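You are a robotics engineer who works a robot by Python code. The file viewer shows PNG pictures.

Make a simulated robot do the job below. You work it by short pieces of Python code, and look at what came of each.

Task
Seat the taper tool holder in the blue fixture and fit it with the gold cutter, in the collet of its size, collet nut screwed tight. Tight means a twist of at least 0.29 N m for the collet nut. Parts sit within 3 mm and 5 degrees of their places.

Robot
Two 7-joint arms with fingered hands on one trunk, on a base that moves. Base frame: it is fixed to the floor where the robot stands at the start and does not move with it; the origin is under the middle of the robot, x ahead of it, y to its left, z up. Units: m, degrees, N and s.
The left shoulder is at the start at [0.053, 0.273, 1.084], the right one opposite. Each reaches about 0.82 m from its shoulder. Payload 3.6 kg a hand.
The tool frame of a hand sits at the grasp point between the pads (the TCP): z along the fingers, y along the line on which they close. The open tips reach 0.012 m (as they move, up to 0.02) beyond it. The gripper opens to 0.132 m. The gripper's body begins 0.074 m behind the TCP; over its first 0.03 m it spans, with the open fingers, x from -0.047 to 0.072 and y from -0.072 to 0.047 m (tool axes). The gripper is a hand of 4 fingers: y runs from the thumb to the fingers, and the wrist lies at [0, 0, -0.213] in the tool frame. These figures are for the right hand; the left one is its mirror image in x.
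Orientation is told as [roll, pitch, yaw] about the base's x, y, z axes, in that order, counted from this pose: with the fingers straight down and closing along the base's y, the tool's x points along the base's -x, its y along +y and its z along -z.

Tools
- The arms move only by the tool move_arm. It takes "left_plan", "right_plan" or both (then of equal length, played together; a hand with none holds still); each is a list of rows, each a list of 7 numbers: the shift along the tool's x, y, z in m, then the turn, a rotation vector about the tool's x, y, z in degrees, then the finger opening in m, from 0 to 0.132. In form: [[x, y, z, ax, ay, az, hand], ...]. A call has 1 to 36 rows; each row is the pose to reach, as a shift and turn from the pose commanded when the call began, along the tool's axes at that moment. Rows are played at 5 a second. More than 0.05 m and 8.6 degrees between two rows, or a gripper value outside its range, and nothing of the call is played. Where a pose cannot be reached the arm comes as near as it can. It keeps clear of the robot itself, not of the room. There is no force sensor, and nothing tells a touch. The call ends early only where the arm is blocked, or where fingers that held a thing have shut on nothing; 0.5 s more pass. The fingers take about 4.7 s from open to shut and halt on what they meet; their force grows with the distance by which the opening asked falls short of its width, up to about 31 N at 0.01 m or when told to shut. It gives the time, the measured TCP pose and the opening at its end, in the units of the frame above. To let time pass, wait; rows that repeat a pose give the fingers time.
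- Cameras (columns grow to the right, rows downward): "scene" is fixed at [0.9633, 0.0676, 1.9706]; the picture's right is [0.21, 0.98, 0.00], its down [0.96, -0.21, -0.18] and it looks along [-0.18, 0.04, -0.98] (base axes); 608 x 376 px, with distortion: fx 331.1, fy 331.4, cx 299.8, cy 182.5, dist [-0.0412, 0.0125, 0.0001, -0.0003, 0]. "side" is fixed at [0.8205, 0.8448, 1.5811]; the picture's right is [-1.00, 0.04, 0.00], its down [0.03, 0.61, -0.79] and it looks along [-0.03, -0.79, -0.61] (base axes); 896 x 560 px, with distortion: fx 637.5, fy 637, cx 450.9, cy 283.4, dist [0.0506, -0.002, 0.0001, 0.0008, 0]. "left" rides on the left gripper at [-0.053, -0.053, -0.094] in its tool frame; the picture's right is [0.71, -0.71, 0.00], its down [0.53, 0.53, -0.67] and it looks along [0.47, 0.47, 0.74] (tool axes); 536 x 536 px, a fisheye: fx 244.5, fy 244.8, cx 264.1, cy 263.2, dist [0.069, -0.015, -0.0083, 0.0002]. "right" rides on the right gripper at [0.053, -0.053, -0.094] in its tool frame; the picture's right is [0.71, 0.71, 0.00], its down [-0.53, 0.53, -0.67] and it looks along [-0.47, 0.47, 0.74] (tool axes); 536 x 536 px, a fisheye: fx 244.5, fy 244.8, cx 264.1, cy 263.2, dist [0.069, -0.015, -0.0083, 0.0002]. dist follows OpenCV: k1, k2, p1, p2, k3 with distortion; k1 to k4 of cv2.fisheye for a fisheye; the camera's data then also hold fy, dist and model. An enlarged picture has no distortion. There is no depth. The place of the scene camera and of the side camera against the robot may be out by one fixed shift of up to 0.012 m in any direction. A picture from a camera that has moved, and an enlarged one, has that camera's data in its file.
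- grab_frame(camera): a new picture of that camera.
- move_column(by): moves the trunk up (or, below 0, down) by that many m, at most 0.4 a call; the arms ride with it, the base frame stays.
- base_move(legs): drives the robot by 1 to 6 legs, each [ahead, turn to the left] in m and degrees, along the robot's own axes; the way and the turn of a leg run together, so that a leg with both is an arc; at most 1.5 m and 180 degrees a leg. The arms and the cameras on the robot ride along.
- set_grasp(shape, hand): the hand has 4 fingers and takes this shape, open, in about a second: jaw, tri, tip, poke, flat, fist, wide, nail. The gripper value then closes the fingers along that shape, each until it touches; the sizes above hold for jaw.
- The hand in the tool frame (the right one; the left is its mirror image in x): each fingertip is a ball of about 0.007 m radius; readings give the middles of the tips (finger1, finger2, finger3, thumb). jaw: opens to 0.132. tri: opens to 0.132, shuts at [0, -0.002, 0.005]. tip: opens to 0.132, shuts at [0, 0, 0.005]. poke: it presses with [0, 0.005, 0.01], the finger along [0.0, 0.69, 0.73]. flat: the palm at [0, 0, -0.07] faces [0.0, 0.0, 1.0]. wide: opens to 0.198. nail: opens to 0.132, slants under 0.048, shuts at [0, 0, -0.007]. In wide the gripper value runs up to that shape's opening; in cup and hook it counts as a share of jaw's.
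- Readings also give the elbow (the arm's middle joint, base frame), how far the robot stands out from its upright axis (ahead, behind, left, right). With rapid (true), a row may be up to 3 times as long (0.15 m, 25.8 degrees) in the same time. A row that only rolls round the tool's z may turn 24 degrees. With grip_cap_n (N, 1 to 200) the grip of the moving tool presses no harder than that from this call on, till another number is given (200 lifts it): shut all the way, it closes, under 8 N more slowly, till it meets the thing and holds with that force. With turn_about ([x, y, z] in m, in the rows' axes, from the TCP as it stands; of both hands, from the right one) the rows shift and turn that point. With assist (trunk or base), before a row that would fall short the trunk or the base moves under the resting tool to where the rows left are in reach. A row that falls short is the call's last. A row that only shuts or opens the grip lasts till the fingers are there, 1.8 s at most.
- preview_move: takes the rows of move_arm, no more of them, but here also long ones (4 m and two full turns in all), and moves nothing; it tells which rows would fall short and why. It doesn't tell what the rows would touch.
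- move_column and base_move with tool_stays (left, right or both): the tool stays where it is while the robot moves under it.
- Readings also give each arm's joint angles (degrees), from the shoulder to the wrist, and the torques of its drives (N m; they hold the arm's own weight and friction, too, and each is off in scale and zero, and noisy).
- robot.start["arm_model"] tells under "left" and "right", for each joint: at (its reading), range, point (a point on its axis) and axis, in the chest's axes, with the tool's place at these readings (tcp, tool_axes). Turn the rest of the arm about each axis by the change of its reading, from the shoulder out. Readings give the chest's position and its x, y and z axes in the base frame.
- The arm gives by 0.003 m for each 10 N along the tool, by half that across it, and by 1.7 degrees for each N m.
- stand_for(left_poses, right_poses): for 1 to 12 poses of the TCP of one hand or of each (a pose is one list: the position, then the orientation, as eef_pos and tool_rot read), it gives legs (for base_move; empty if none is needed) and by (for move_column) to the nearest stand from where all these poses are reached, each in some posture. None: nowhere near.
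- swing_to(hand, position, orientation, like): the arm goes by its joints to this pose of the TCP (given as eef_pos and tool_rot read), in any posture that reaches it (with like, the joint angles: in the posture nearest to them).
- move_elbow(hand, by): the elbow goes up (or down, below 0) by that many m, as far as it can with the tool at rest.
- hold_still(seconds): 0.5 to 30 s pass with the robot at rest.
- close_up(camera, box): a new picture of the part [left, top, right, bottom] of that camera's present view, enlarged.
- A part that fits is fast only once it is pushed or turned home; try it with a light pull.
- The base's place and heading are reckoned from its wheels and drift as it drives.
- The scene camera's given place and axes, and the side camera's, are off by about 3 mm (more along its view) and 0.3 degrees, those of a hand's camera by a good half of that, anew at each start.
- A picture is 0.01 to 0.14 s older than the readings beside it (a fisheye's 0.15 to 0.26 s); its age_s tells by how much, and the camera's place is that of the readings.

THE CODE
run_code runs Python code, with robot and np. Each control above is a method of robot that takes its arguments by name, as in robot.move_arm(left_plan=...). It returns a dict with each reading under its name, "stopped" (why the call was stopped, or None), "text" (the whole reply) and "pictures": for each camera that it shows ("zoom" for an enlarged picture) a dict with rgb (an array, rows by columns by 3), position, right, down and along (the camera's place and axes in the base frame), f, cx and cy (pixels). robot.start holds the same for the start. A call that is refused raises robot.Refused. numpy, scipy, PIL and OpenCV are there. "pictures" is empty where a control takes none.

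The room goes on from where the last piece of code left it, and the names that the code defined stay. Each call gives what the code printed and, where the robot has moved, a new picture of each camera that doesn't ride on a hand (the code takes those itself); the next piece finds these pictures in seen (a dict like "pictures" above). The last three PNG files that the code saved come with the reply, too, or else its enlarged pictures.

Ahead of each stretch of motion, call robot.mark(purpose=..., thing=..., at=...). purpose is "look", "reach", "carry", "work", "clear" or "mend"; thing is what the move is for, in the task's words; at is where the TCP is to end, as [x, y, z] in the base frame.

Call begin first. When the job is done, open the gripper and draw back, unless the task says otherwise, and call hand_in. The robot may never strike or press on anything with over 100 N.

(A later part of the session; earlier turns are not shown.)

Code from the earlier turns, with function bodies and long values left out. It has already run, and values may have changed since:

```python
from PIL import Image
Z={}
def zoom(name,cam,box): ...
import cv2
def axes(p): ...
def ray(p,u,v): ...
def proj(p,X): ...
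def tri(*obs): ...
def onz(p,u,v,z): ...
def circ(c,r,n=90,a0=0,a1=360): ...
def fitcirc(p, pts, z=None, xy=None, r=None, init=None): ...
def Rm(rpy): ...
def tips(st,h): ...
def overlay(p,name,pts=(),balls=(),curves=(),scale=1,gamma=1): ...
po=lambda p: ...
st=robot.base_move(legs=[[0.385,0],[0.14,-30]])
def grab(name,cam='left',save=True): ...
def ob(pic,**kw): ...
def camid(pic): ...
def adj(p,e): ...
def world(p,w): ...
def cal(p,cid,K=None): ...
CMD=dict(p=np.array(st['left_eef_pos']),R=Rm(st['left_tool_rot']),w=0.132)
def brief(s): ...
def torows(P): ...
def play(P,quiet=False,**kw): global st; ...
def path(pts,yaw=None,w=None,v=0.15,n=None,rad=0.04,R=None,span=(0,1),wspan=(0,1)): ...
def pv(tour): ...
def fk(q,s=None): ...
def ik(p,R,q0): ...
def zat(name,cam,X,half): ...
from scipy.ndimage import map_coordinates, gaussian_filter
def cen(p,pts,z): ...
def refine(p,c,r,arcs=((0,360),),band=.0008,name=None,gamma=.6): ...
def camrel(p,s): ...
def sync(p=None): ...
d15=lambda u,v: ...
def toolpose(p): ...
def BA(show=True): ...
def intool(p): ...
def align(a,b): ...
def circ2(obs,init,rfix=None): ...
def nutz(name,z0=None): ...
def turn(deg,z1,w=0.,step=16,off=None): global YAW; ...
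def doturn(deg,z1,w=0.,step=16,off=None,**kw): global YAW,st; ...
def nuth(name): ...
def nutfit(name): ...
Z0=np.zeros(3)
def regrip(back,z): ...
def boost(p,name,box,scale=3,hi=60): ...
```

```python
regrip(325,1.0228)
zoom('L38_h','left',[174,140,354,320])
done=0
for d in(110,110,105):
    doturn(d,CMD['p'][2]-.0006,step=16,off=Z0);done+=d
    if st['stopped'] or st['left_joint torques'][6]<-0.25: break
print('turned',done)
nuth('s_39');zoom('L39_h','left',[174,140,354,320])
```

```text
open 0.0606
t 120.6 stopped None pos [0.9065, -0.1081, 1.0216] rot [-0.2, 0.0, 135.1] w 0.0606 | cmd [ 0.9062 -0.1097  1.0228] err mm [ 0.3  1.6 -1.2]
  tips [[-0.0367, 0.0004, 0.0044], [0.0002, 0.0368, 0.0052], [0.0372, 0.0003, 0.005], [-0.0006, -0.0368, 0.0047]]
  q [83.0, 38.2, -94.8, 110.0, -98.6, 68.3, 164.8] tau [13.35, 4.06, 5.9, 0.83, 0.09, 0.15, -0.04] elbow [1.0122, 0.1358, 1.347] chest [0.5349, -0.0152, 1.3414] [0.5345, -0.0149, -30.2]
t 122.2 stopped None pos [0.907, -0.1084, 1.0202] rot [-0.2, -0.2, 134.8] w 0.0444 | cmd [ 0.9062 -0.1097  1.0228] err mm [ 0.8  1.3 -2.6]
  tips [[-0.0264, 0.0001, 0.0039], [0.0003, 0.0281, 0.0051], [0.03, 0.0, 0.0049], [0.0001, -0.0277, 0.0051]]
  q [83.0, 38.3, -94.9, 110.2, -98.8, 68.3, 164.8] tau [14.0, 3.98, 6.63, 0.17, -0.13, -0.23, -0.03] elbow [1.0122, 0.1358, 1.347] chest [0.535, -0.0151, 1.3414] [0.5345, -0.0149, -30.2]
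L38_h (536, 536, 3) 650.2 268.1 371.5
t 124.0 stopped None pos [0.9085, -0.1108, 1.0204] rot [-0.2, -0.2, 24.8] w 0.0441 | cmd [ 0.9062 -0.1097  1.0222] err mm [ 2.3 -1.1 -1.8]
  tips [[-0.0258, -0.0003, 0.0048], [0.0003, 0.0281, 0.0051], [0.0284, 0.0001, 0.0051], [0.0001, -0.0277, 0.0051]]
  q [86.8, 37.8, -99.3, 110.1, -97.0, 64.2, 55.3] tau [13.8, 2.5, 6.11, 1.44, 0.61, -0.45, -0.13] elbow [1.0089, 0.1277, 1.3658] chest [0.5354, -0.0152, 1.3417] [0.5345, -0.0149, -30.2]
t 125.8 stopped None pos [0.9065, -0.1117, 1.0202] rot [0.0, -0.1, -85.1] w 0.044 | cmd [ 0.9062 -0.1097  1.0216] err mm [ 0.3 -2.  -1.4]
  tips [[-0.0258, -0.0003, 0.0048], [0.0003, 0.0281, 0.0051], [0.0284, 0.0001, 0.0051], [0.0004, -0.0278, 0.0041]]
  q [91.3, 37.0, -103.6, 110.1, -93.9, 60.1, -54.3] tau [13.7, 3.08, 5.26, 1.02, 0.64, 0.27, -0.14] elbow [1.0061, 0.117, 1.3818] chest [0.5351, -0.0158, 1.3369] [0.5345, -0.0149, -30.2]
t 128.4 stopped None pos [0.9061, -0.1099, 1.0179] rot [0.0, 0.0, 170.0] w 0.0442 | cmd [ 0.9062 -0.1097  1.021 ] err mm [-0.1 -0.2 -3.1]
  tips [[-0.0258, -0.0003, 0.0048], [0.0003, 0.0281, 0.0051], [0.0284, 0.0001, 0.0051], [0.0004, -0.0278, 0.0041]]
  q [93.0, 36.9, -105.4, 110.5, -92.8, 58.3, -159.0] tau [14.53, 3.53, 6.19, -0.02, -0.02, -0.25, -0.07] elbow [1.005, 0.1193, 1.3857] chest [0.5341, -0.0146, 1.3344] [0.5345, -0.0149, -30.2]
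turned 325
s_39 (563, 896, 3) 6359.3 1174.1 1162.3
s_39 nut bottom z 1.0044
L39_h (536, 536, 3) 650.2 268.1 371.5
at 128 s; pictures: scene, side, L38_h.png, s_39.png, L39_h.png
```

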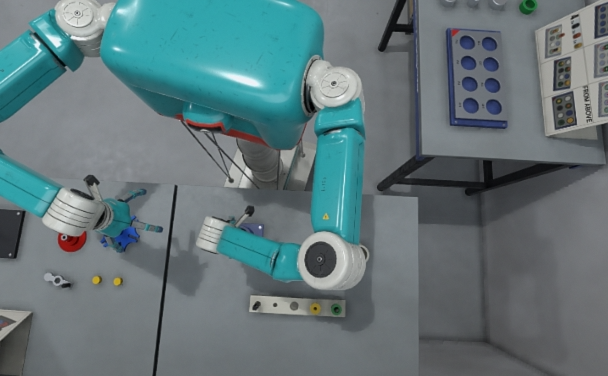

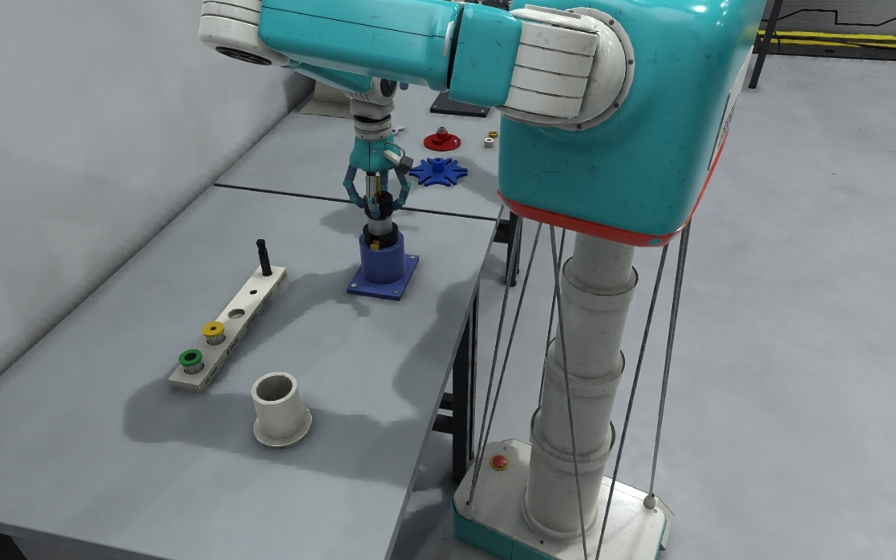

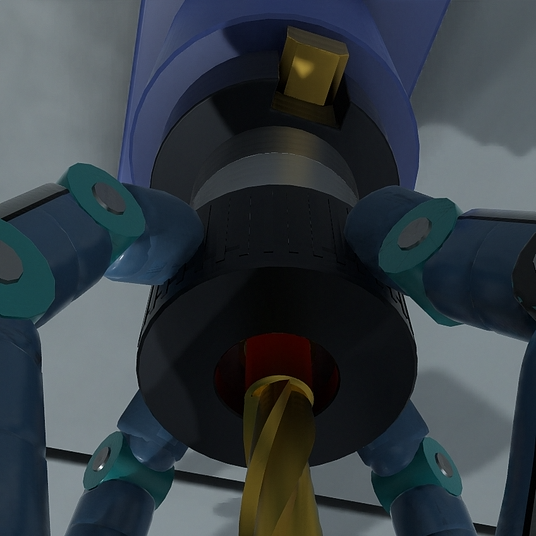

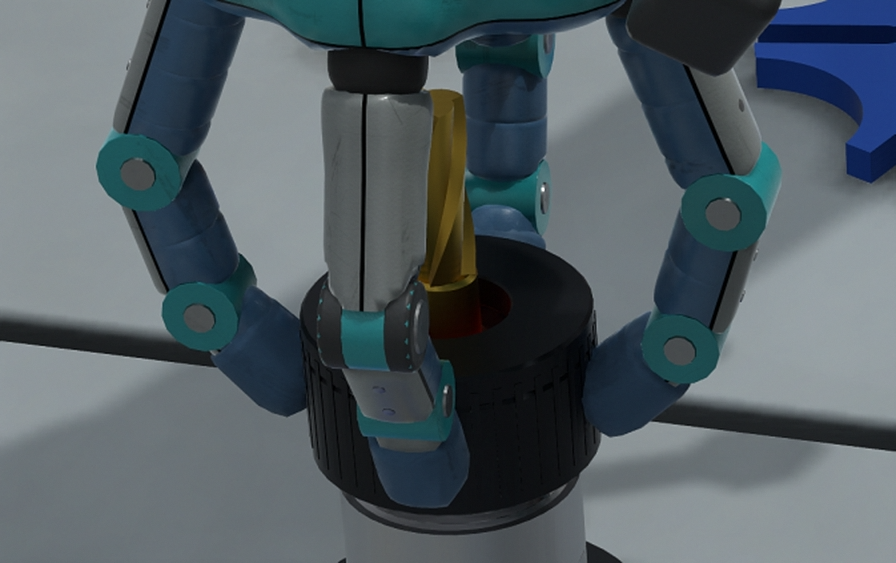

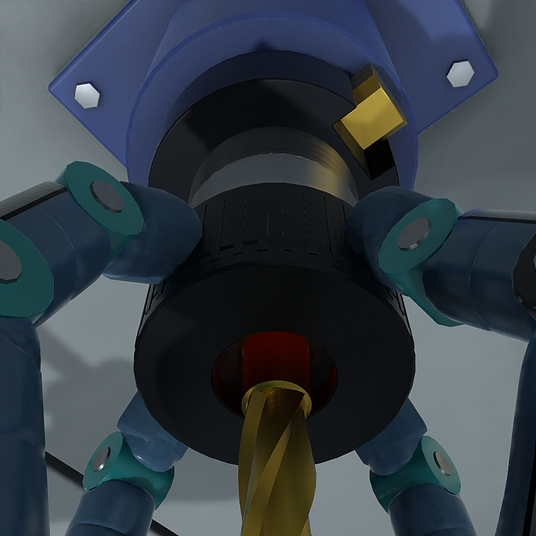

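```python
regrip(325,1.0222)
zoom('L40_h','left',[174,140,354,320])
done=0
for d in(100,45,45,45,45,45):
    doturn(d,CMD['p'][2]-.0018*d/325,step=12,off=Z0);done+=d
    if st['stopped'] or st['left_joint torques'][6]<-0.25: break
print('turned',done)
nuth('s_41');zoom('L41_h','left',[174,140,354,320])
```

```text
open 0.0606
t 133.3 stopped None pos [0.9047, -0.1106, 1.0221] rot [0.1, 0.0, 134.9] w 0.0606 | cmd [ 0.9062 -0.1097  1.0222] err mm [-1.5 -0.9 -0.1]
  tips [[-0.0372, -0.0008, 0.0058], [-0.0002, 0.0369, 0.0066], [0.0371, 0.0006, 0.0053], [0.0005, -0.0365, 0.0045]]
  q [85.0, 38.2, -96.1, 110.5, -97.4, 67.0, 165.2] tau [13.07, 3.18, 5.92, 0.23, 0.07, -0.01, -0.1] elbow [1.0118, 0.1326, 1.3535] chest [0.5334, -0.0152, 1.3364] [0.5345, -0.0149, -30.2]
t 134.8 stopped None pos [0.9053, -0.1105, 1.0217] rot [0.1, 0.0, 134.9] w 0.0444 | cmd [ 0.9062 -0.1097  1.0222] err mm [-0.9 -0.8 -0.5]
  tips [[-0.0267, 0.0, 0.0043], [0.0004, 0.0259, 0.0047], [0.0273, 0.0008, 0.0048], [-0.0001, -0.0289, 0.0053]]
  q [84.9, 38.1, -96.2, 110.4, -97.5, 67.0, 165.1] tau [13.73, 3.29, 6.22, 0.77, 0.31, -0.07, 0.04] elbow [1.0111, 0.1325, 1.3547] chest [0.5337, -0.0152, 1.3364] [0.5345, -0.0149, -30.2]
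L40_h (536, 536, 3) 650.2 268.1 371.5
t 137.1 stopped None pos [0.907, -0.1082, 1.0203] rot [0.3, -0.1, 34.7] w 0.0444 | cmd [ 0.9062 -0.1097  1.0216] err mm [ 0.8     1.5    -1.3462]
  tips [[-0.0267, 0.0, 0.0043], [0.0004, 0.0259, 0.0047], [0.0273, 0.0008, 0.0048], [-0.0001, -0.0289, 0.0053]]
  q [87.8, 37.7, -99.6, 110.0, -95.4, 64.0, 64.8] tau [15.96, 3.45, 7.73, 0.03, -0.16, -0.76, -0.18] elbow [1.0108, 0.1246, 1.3671] chest [0.5338, -0.0148, 1.3366] [0.5345, -0.0149, -30.2]
t 138.4 stopped None pos [0.9086, -0.1097, 1.0213] rot [0.0, 0.0, -10.3] w 0.0444 | cmd [ 0.9062 -0.1097  1.0214] err mm [ 2.4     0.     -0.0969]
  tips [[-0.0267, 0.0, 0.0043], [0.0004, 0.0259, 0.0047], [0.0273, 0.0008, 0.0048], [-0.0001, -0.0289, 0.0053]]
  q [88.2, 37.2, -101.3, 109.6, -95.9, 62.1, 20.1] tau [14.2, 2.25, 6.6, 1.05, 0.35, -0.48, -0.09] elbow [1.0082, 0.1244, 1.3726] chest [0.5358, -0.0137, 1.3437] [0.5345, -0.0149, -30.2]
t 139.7 stopped None pos [0.908, -0.1112, 1.0199] rot [-0.1, -0.1, -54.6] w 0.0444 | cmd [ 0.9062 -0.1097  1.0211] err mm [ 1.8    -1.5    -1.2477]
  tips [[-0.0267, 0.0, 0.0043], [0.0004, 0.0259, 0.0047], [0.0273, 0.0008, 0.0048], [-0.0001, -0.0289, 0.0053]]
  q [88.9, 37.1, -102.1, 109.5, -95.7, 61.2, -24.0] tau [13.97, 2.18, 6.51, 2.29, 0.5, -0.15, -0.43] elbow [1.0105, 0.1229, 1.3761] chest [0.5361, -0.0141, 1.3437] [0.5345, -0.0149, -30.2]
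turned 190
s_41 (563, 896, 3) 6359.3 1174.1 1162.3
s_41 nut bottom z 1.00425
L41_h (536, 536, 3) 650.2 268.1 371.5
at 140 s; pictures: scene, side, L40_h.png, s_41.png, L41_h.png
```

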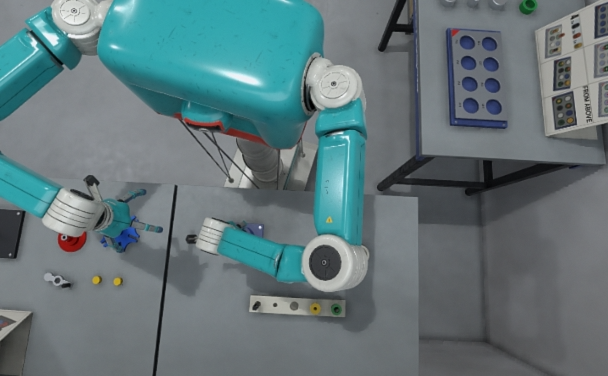

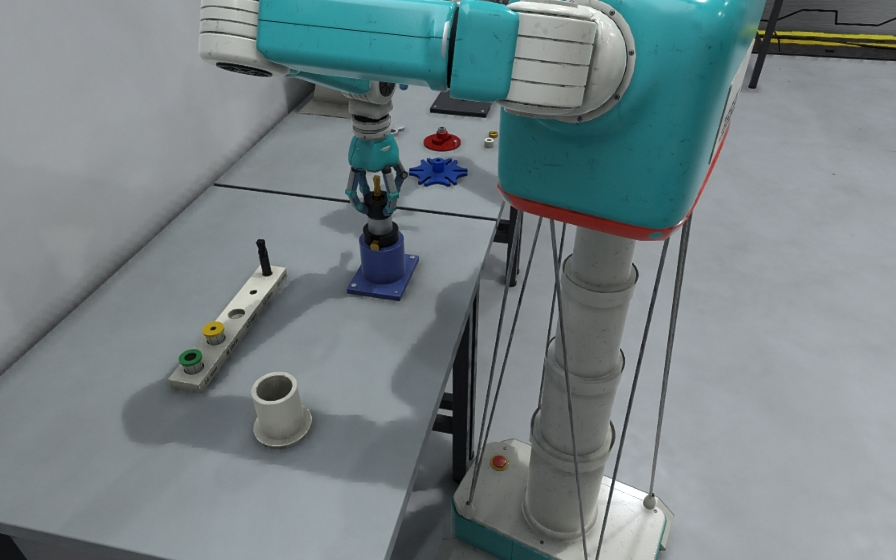

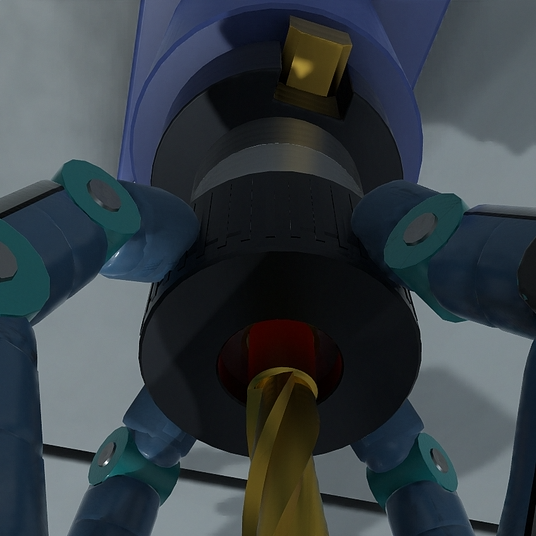

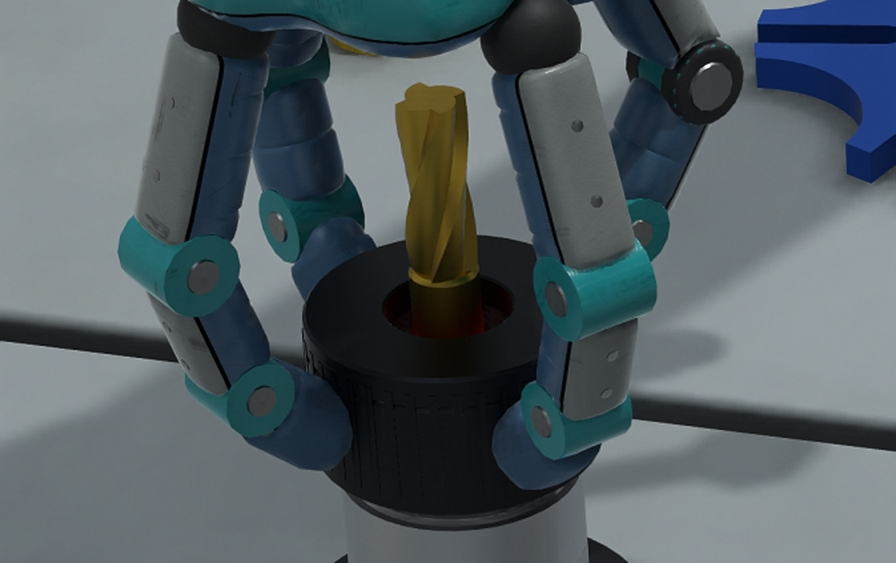

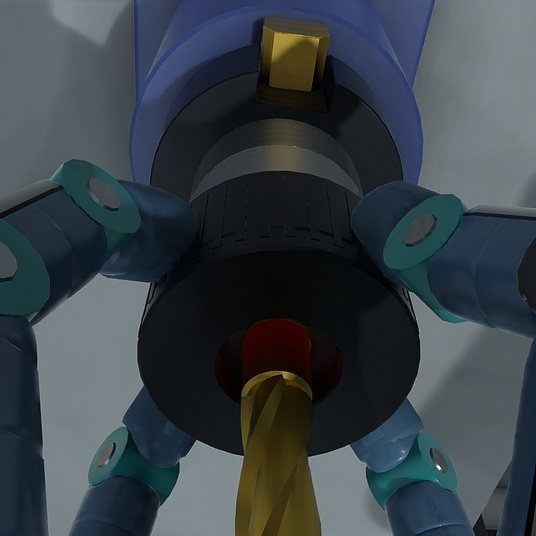

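```python
doturn(15,CMD['p'][2]-.0012,step=5,off=Z0)
nuth('s_42');zoom('L42_h','left',[174,140,354,320])
im=np.vstack([Z[n]['rgb'][165:260,180:380] for n in('L40_h','L41_h','L42_h')]).astype(float)
Image.fromarray(cv2.resize((255*np.clip(im/45,0,1)).astype(np.uint8),None,fx=3.5,fy=3.5,interpolation=cv2.INTER_CUBIC)).save('o1.png')
```

```text
t 140.8 stopped None pos [0.9077, -0.1114, 1.0197] rot [-0.1, -0.2, -68.6] w 0.0442 | cmd [ 0.9062 -0.1097  1.0199] err mm [ 1.5    -1.7    -0.2477]
  tips [[-0.0267, 0.0, 0.0043], [0.0004, 0.0259, 0.0047], [0.0273, 0.0008, 0.0048], [-0.0002, -0.028, 0.0043]]
  q [88.9, 36.5, -103.2, 109.0, -95.9, 60.2, -38.1] tau [13.65, 1.77, 5.04, 2.25, 0.12, -0.04, -0.89] elbow [1.0101, 0.1209, 1.3785] chest [0.5347, -0.0151, 1.3485] [0.5345, -0.0149, -30.2]
s_42 (563, 896, 3) 6359.3 1174.1 1162.3
s_42 nut bottom z 1.0042
L42_h (536, 536, 3) 650.2 268.1 371.5
at 141 s; pictures: scene, side, s_42.png, L42_h.png, o1.png
```

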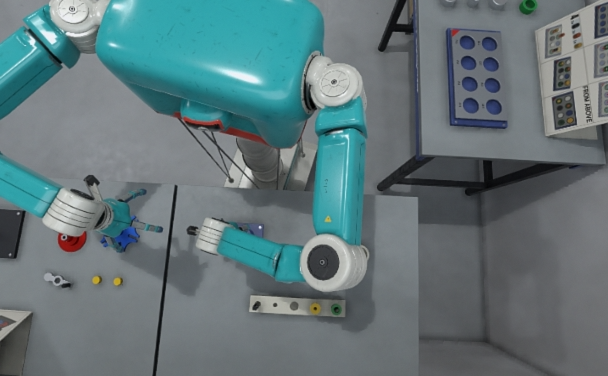

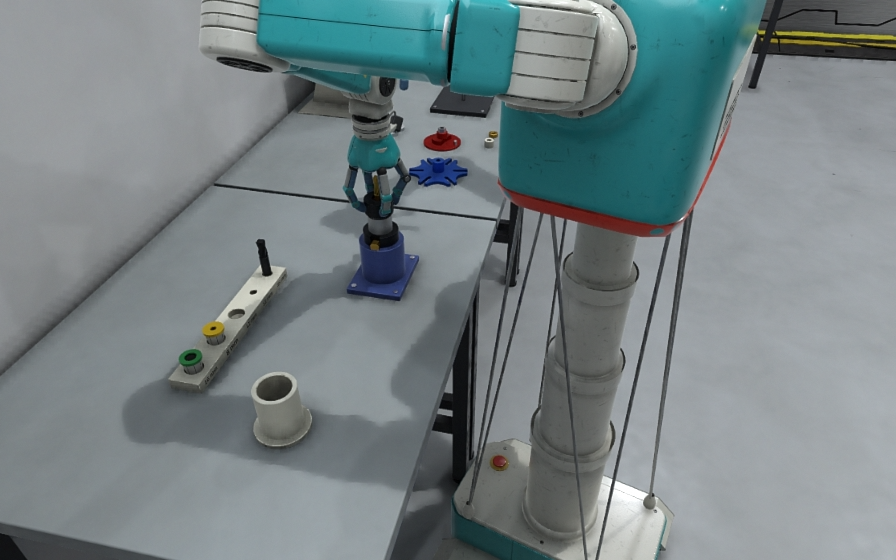

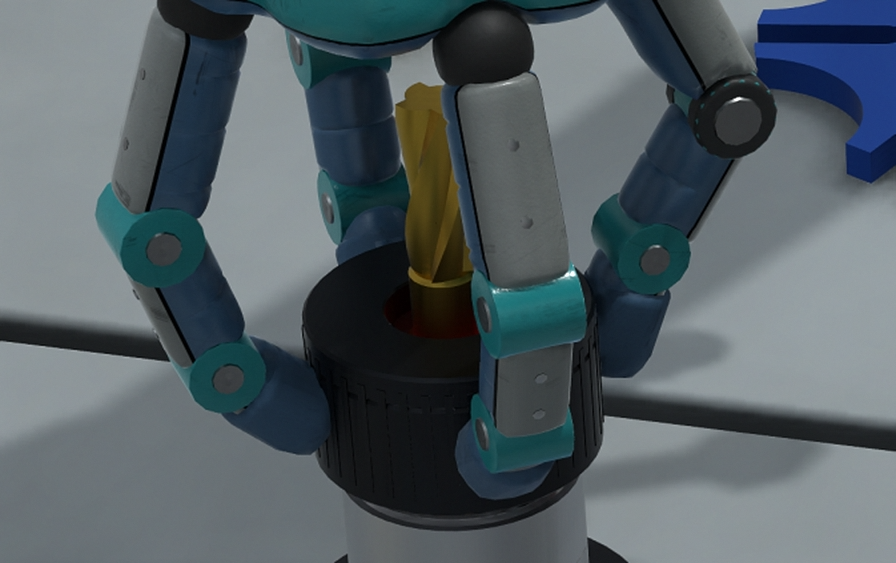

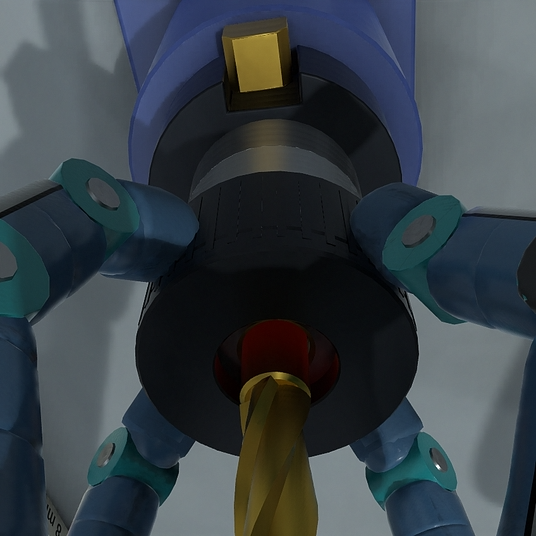

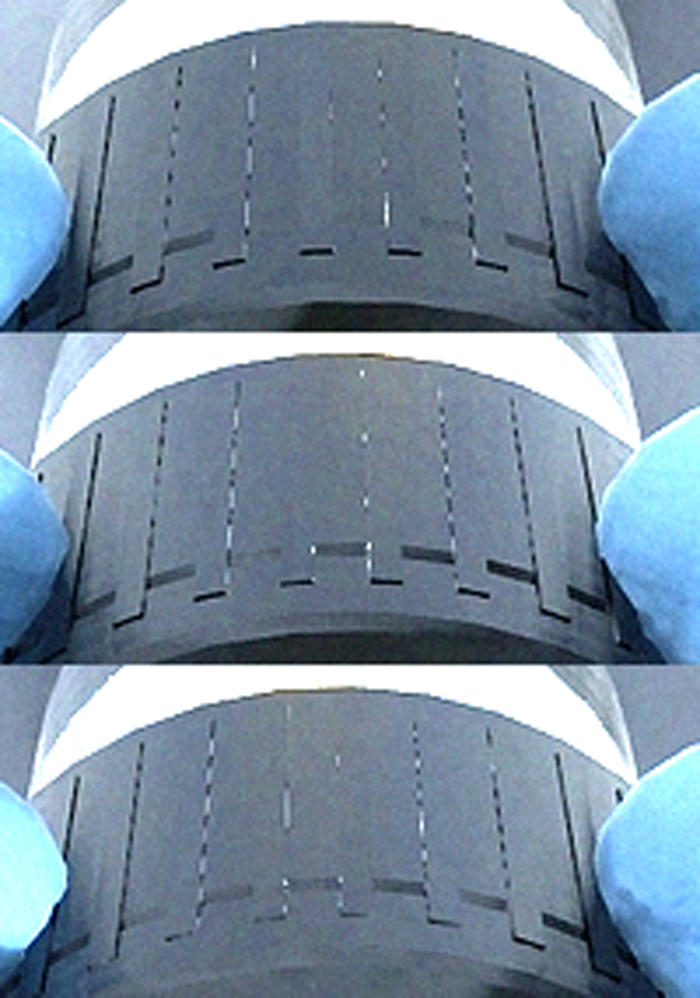

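```python
robot.mark(purpose='clear',thing='collet nut',at=[0.9062,-0.1097,1.056])
play([(CMD['p'],CMD['R'],0.060)],quiet=True);print(st['left_width'])
robot.mark(purpose='reach',thing='gold cutter',at=[0.9062,-0.1097,1.056])
Rh=CMD['R']
P=[(np.array([.9062,-.1097,z]),Rm([0,0,y]),w) for z,y,w in((1.028,-70,.06),(1.040,-64,.06),(1.051,-57,.045),(1.056,-52,.03))]
P+=[(P[-1][0],P[-1][1],0.)]*2
play(P,grip_cap_n=4)
zat('s_43','side',[.9057,-.11,1.035],45);zoom('L43_h','left',[174,140,354,320])
```

```text
0.0604
t 145.6 stopped None pos [0.9061, -0.1101, 1.0546] rot [0.2, 0.3, -52.1] w 0.0058 | cmd [ 0.9062 -0.1097  1.056 ] err mm [-0.1 -0.4 -1.4]
  tips [[-0.0103, 0.0001, 0.0053], [0.0, 0.0096, 0.0061], [0.0092, -0.0007, 0.0047], [-0.0002, -0.0103, 0.006]]
  q [91.7, 38.9, -100.2, 111.7, -92.0, 63.5, -22.1] tau [12.91, 2.92, 5.19, -0.16, 0.05, 0.05, -0.05] elbow [1.0066, 0.128, 1.3988] chest [0.5342, -0.0148, 1.3485] [0.5345, -0.0149, -30.2]
s_43 (563, 896, 3) 6359.3 1174.1 1162.3
L43_h (536, 536, 3) 650.2 268.1 371.5
at 146 s; pictures: scene, side, s_43.png, L43_h.png
```

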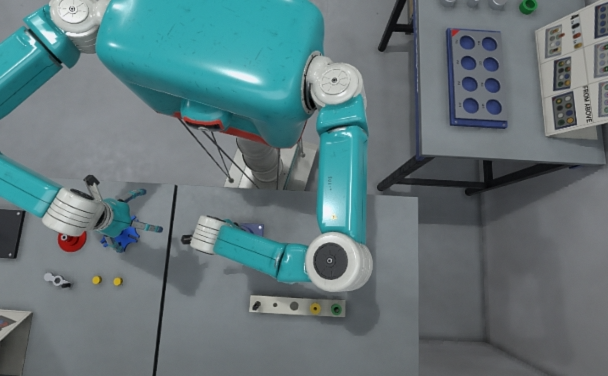

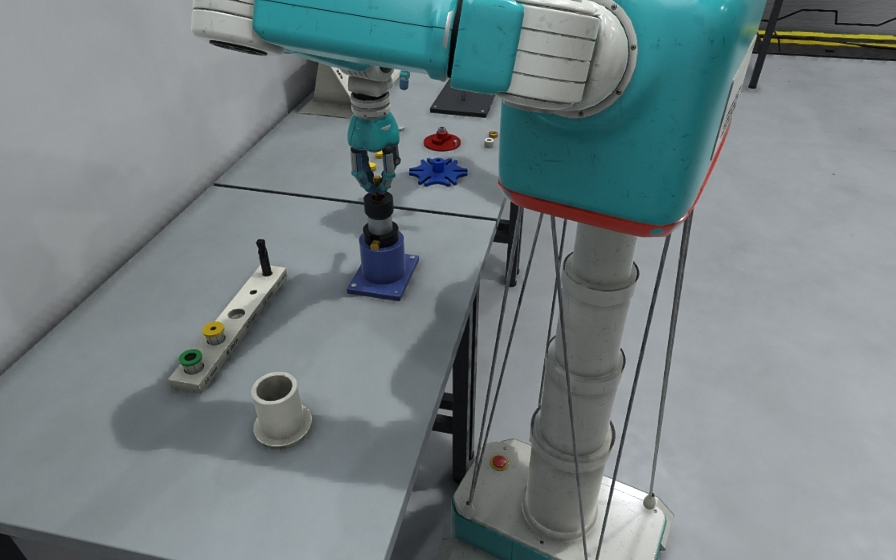

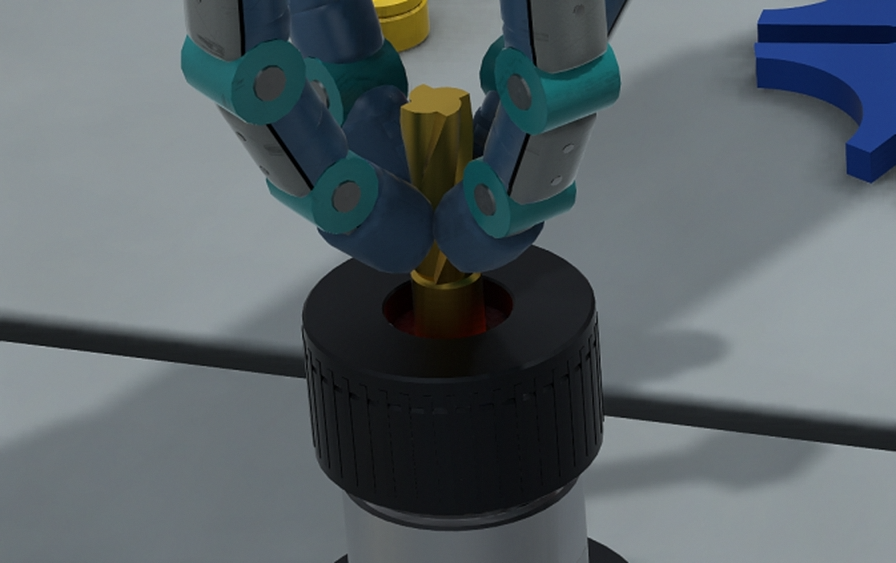

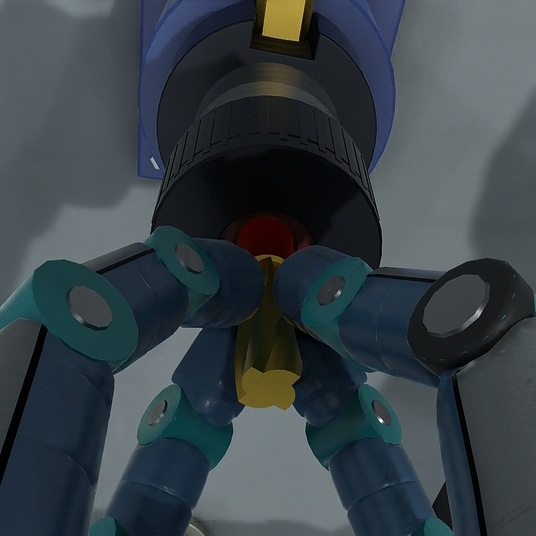

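```python
robot.mark(purpose='work',thing='gold cutter',at=[0.9062,-0.1097,1.0585])
play(path([CMD['p']+[0,0,.0025]],n=2))
zat('s_44','side',[.9057,-.11,1.035],45);zoom('L44_h','left',[174,140,354,320])
```

```text
t 146.4 stopped None pos [0.9063, -0.1098, 1.0572] rot [0.2, 0.3, -52.1] w 0.0059 | cmd [ 0.9062 -0.1097  1.0585] err mm [ 0.1 -0.1 -1.3]
  tips [[-0.0103, 0.0001, 0.0053], [0.0, 0.0096, 0.0061], [0.0092, -0.0007, 0.0047], [-0.0002, -0.0103, 0.006]]
  q [91.9, 39.0, -100.1, 111.7, -91.7, 63.7, -22.1] tau [13.98, 4.23, 5.81, -0.04, 0.13, 0.01, -0.09] elbow [1.0073, 0.1305, 1.4025] chest [0.5342, -0.0148, 1.3485] [0.5345, -0.0149, -30.2]
s_44 (563, 896, 3) 6359.3 1174.1 1162.3
L44_h (536, 536, 3) 650.2 268.1 371.5
at 146 s; pictures: scene, side, s_44.png, L44_h.png
```

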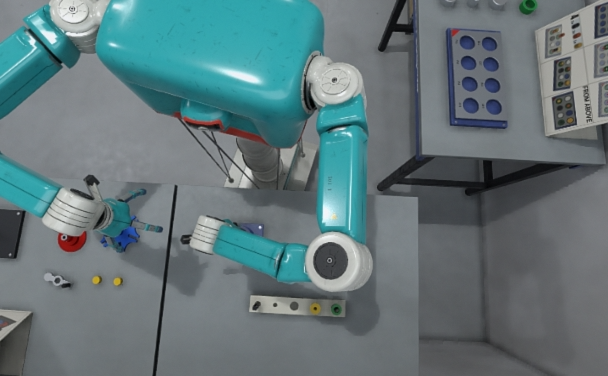

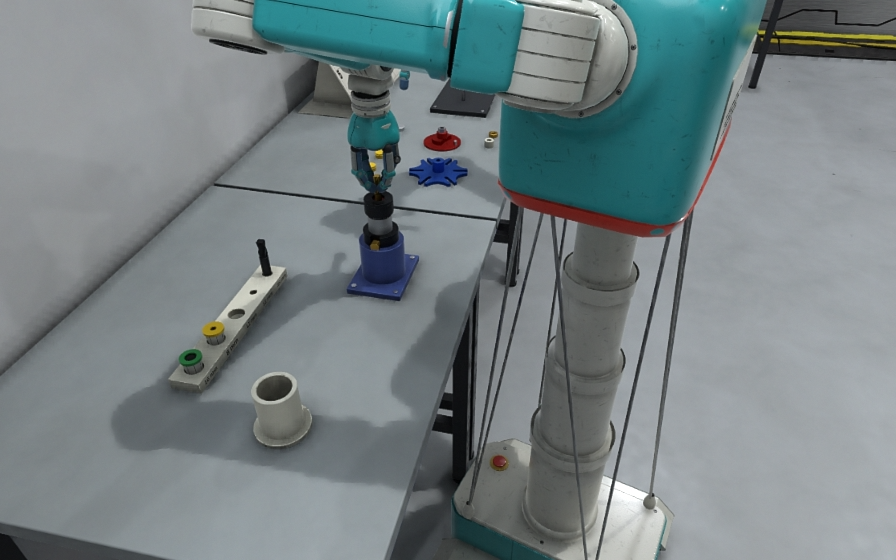

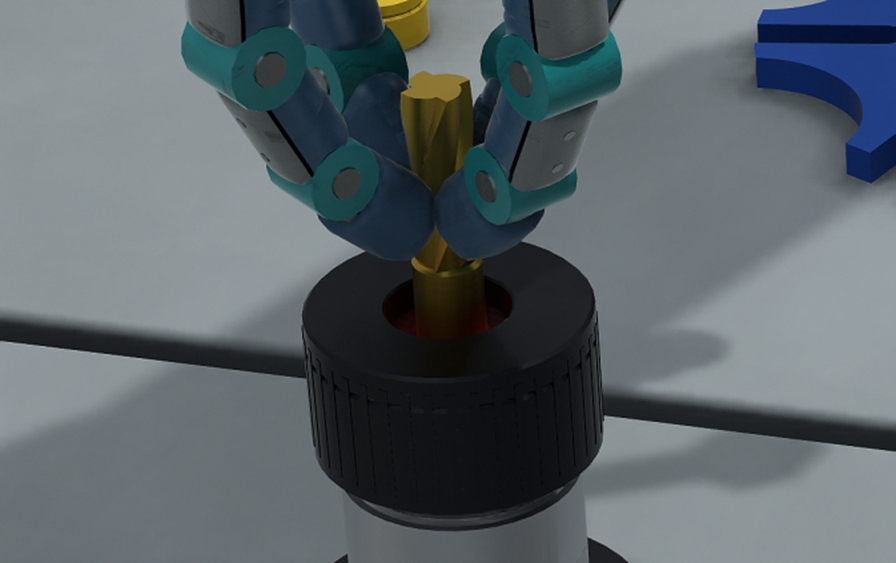

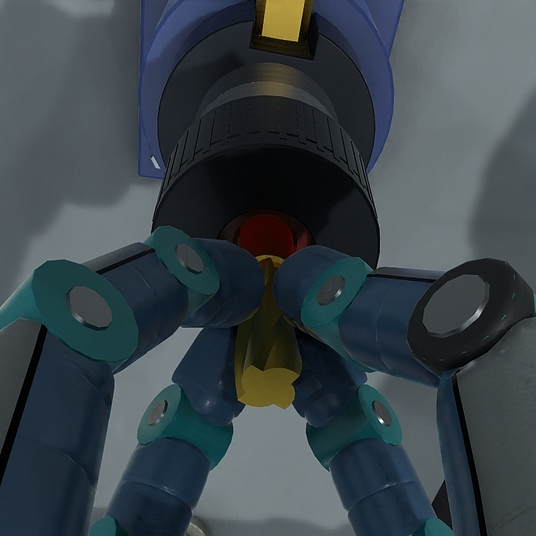

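```python
robot.mark(purpose='work',thing='gold cutter',at=[0.9062,-0.1097,1.050])
Rh=CMD['R']
play([(np.array([.9062,-.1097,z]),Rh,0.) for z in(1.0575,1.0565,1.0555,1.054,1.052,1.050,1.0485)],grip_cap_n=200)
zat('s_45','side',[.9057,-.11,1.035],45);zoom('L45_h','left',[174,140,354,320])
```

```text
t 148.3 stopped None pos [0.9051, -0.1103, 1.0531] rot [0.2, -0.1, -52.0] w 0.0063 | cmd [ 0.9062 -0.1097  1.0485] err mm [-1.1 -0.6  4.6]
  tips [[-0.0098, 0.0009, 0.0051], [-0.0001, 0.0089, 0.0051], [0.0063, 0.0003, 0.0037], [0.0002, -0.008, 0.0043]]
  q [91.4, 38.7, -100.3, 111.5, -92.7, 63.3, -21.8] tau [9.57, 2.53, 2.42, -0.03, -0.03, -0.5, -0.04] elbow [1.0087, 0.1244, 1.3948] chest [0.5344, -0.0159, 1.3496] [0.5345, -0.0149, -30.2]
s_45 (563, 896, 3) 6359.3 1174.1 1162.3
L45_h (536, 536, 3) 650.2 268.1 371.5
at 148 s; pictures: scene, side, s_45.png, L45_h.png
```

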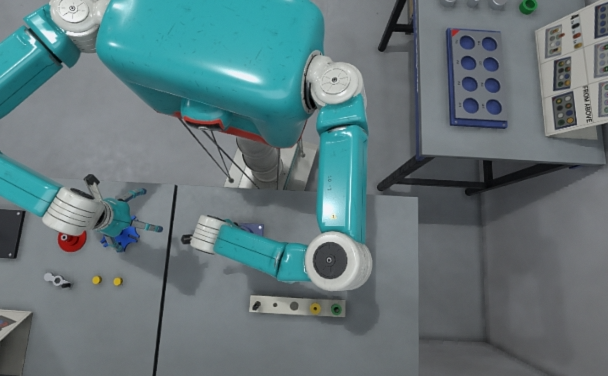

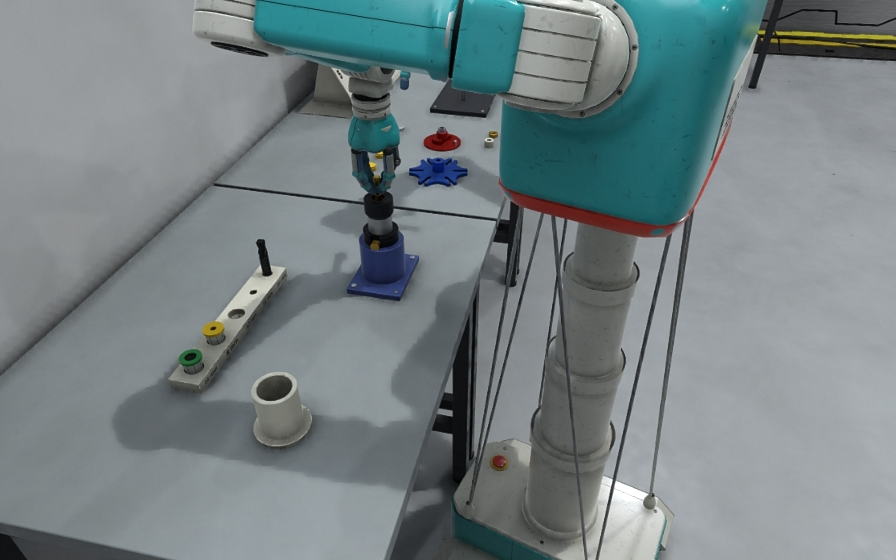

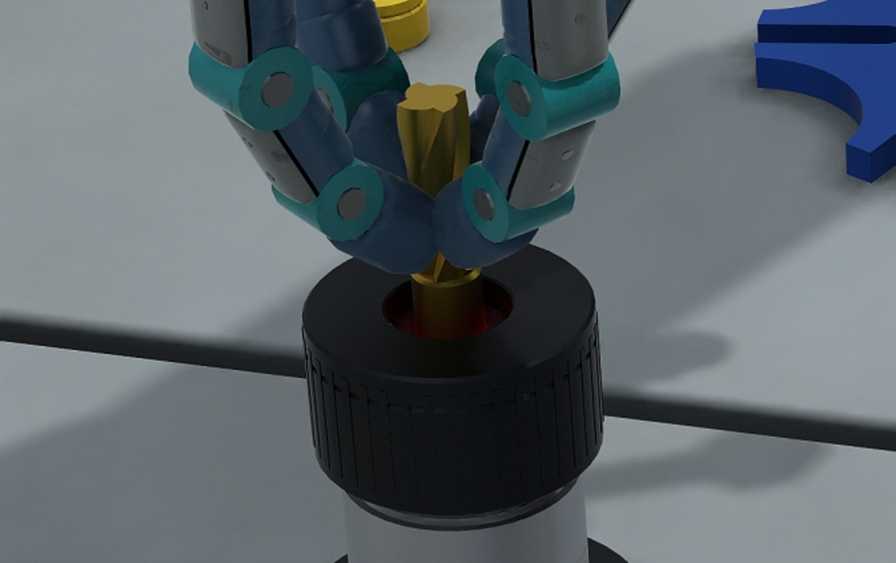

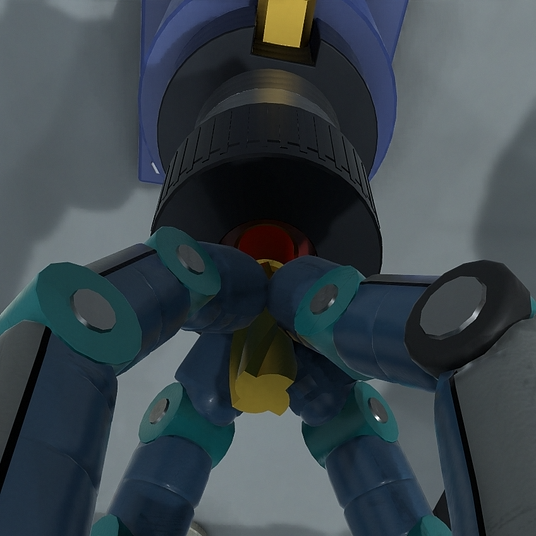

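```python
play([(np.array([.9062,-.1097,z]),Rh,0.) for z in(1.0465,1.0445,1.0425)])
zat('s_46','side',[.9057,-.11,1.035],45);zoom('L46_h','left',[174,140,354,320])
```

```text
t 149.1 stopped None pos [0.9057, -0.1107, 1.0524] rot [0.2, -0.4, -52.2] w 0.0074 | cmd [ 0.9062 -0.1097  1.0425] err mm [-0.5 -1.   9.9]
  tips [[-0.0098, 0.0009, 0.0051], [-0.0001, 0.0089, 0.0051], [0.0063, 0.0003, 0.0037], [0.0002, -0.008, 0.0043]]
  q [91.3, 38.7, -100.3, 111.6, -93.1, 63.2, -21.6] tau [5.61, -0.36, 0.27, -0.81, -0.21, -0.89, -0.03] elbow [1.0087, 0.1244, 1.3948] chest [0.5322, -0.0137, 1.3503] [0.5345, -0.0149, -30.2]
s_46 (563, 896, 3) 6359.3 1174.1 1162.3
L46_h (536, 536, 3) 650.2 268.1 371.5
at 149 s; pictures: scene, side, s_46.png, L46_h.png
```

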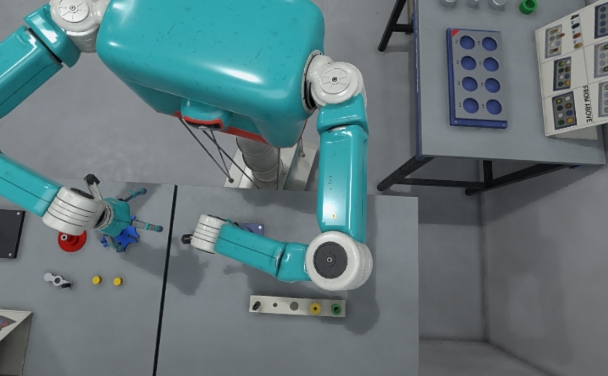

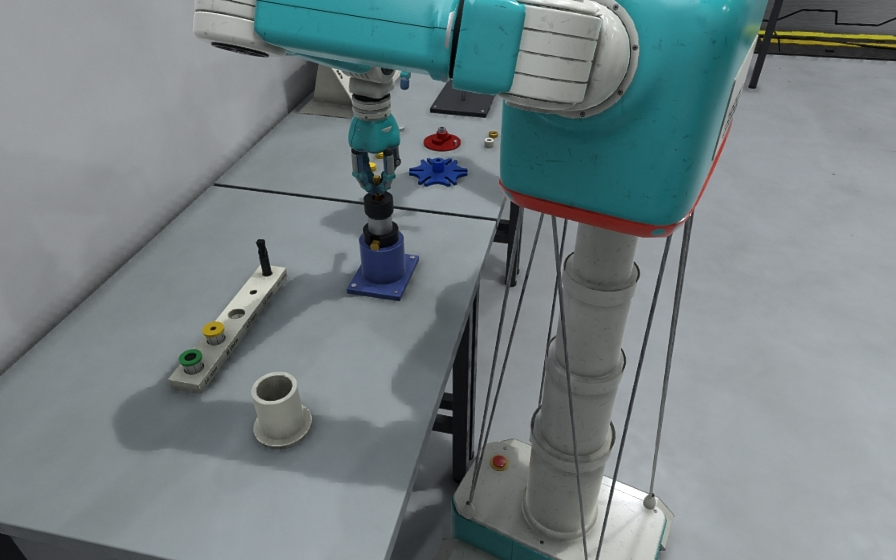

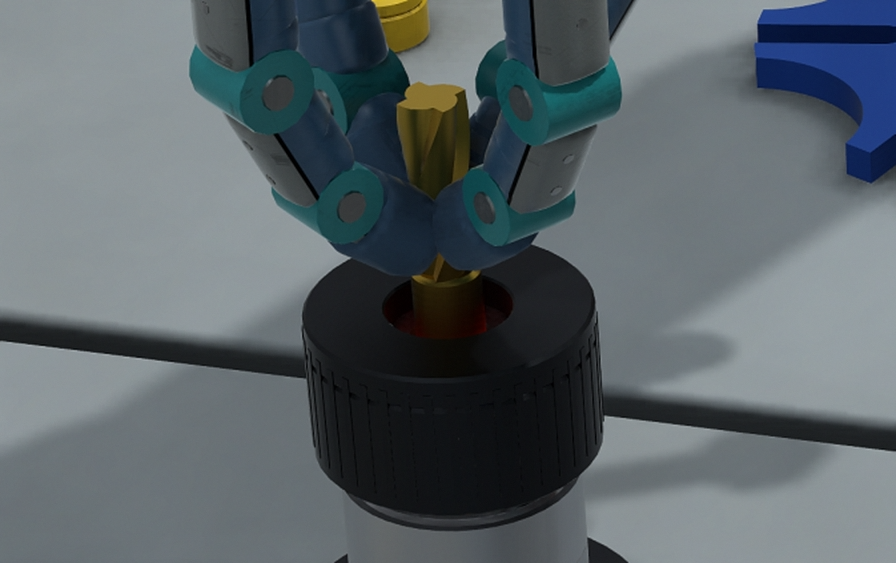

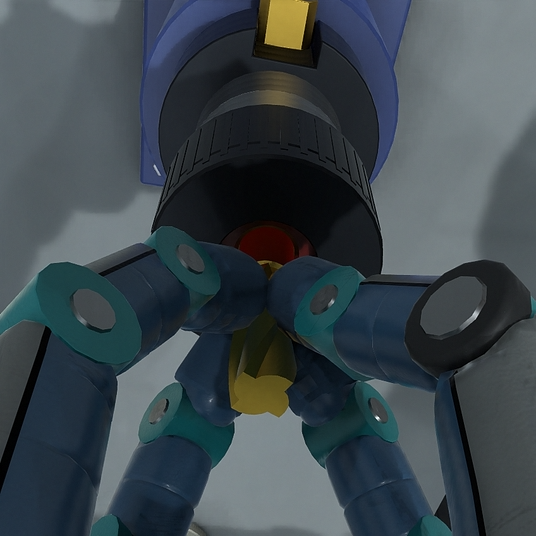

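```python
play([(np.array([.9062,-.1097,z]),Rh,0.) for z in(1.047,1.051,1.0535,1.0552)])
zat('s_47','side',[.9057,-.11,1.035],45)
```

```text
t 150.3 stopped None pos [0.9075, -0.1102, 1.0549] rot [0.2, 0.0, -52.1] w 0.0077 | cmd [ 0.9062 -0.1097  1.0552] err mm [ 1.3 -0.5 -0.3]
  tips [[-0.0098, 0.0009, 0.0051], [-0.0001, 0.0089, 0.0051], [0.0063, 0.0003, 0.0037], [-0.0005, -0.0086, 0.004]]
  q [91.5, 39.0, -100.1, 111.8, -92.4, 63.6, -21.9] tau [13.67, 4.06, 5.6, 0.19, 0.3, 0.03, -0.1] elbow [1.0065, 0.1298, 1.3994] chest [0.5343, -0.0156, 1.3489] [0.5345, -0.0149, -30.2]
s_47 (563, 896, 3) 6359.3 1174.1 1162.3
at 150 s; pictures: scene, side, s_47.png
```

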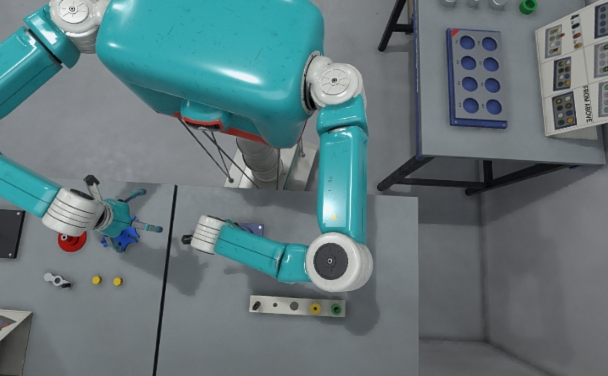

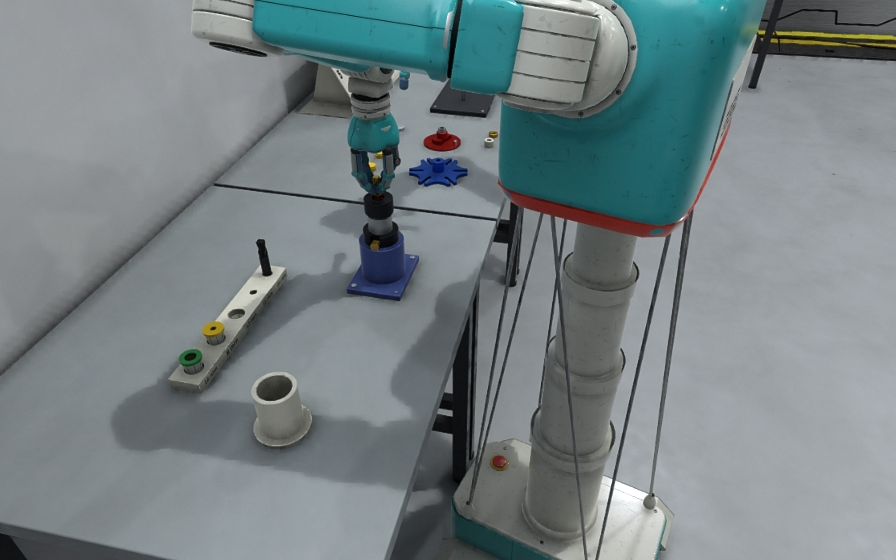

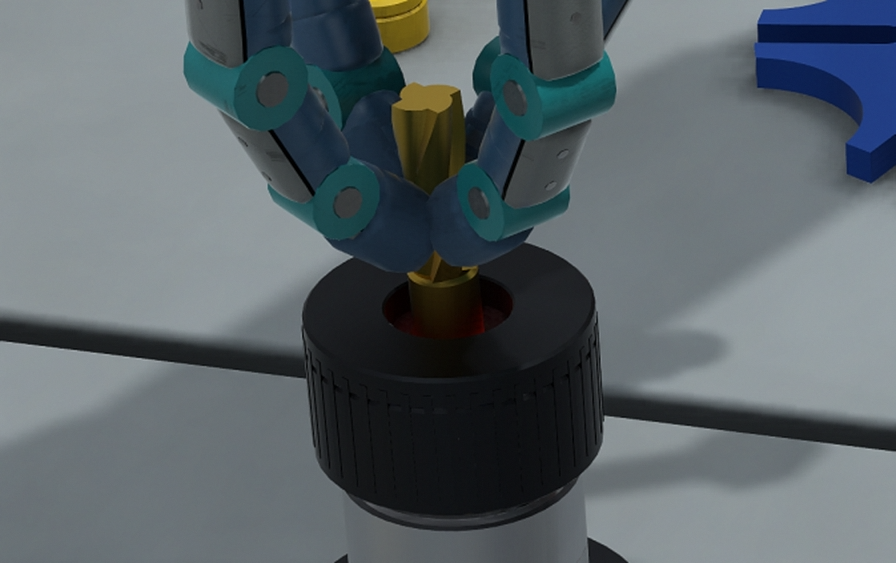

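```python
play([(np.array([.9060,-.1097,z]),Rh,0.) for z in(1.0560,1.0567)])
zat('s_48','side',[.9057,-.11,1.035],45)
```

```text
t 150.9 stopped None pos [0.9058, -0.1089, 1.055] rot [0.2, 0.0, -52.0] w 0.0077 | cmd [ 0.906  -0.1097  1.0567] err mm [-0.2  0.8 -1.7]
  tips [[-0.0098, 0.0009, 0.0051], [-0.0001, 0.0089, 0.0051], [0.0063, 0.0003, 0.0037], [-0.0005, -0.0086, 0.004]]
  q [91.6, 39.0, -100.1, 111.9, -92.4, 63.7, -21.7] tau [13.88, 2.84, 5.5, 0.4, 0.18, -0.03, 0.0] elbow [1.0103, 0.127, 1.4006] chest [0.5343, -0.0156, 1.3489] [0.5345, -0.0149, -30.2]
s_48 (563, 896, 3) 6359.3 1174.1 1162.3
at 151 s; pictures: scene, side, s_48.png
```

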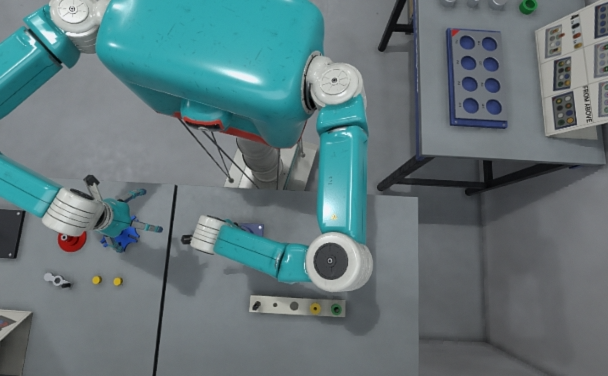

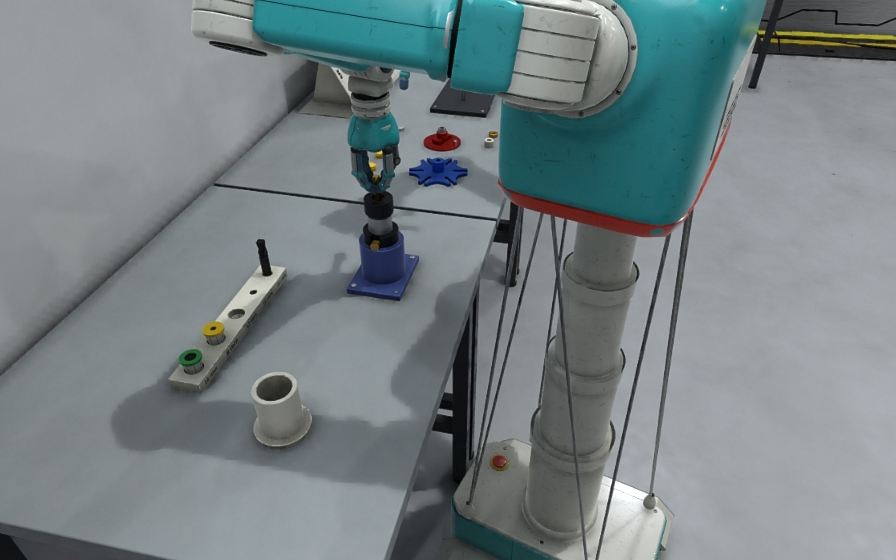

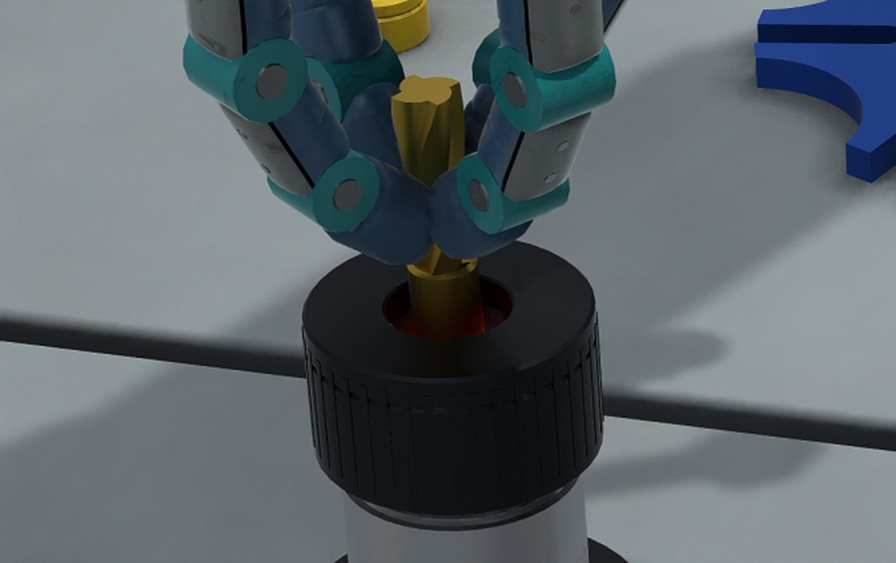

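```python
robot.mark(purpose='mend',thing='gold cutter',at=[0.906,-0.1097,1.053])
play([(np.array([.9058,-.1097,z]),Rh,0.) for z in(1.054,1.0515)]+[(np.array([.9058,-.1097,1.0515]),Rh,0.062)])
print(st['left_width'])
zat('s_49','side',[.9057,-.11,1.035],45)
im=np.vstack([Z[n]['rgb'][370:520,300:610] for n in('s_42','s_43','s_49')]).astype(float)
Image.fromarray(cv2.resize((255*np.clip(im/45,0,1)).astype(np.uint8),None,fx=2.5,fy=2.5,interpolation=cv2.INTER_CUBIC)).save('o1.png')
```

```text
t 152.8 stopped None pos [0.9047, -0.1104, 1.0498] rot [0.1, 0.2, -52.1] w 0.0617 | cmd [ 0.9058 -0.1097  1.0515] err mm [-1.1 -0.7 -1.7]
  tips [[-0.0384, 0.0003, 0.0043], [-0.0005, 0.0368, 0.0051], [0.0367, 0.0001, 0.0052], [0.0003, -0.0376, 0.0054]]
  q [91.1, 38.6, -100.3, 111.5, -92.8, 63.4, -21.8] tau [13.72, 3.65, 5.35, -0.05, 0.04, -0.02, -0.04] elbow [1.0082, 0.127, 1.3962] chest [0.534, -0.0155, 1.3489] [0.5345, -0.0149, -30.2]
0.0617
s_49 (563, 896, 3) 6359.3 1174.1 1162.3
at 153 s; pictures: scene, side, s_49.png, o1.png
```

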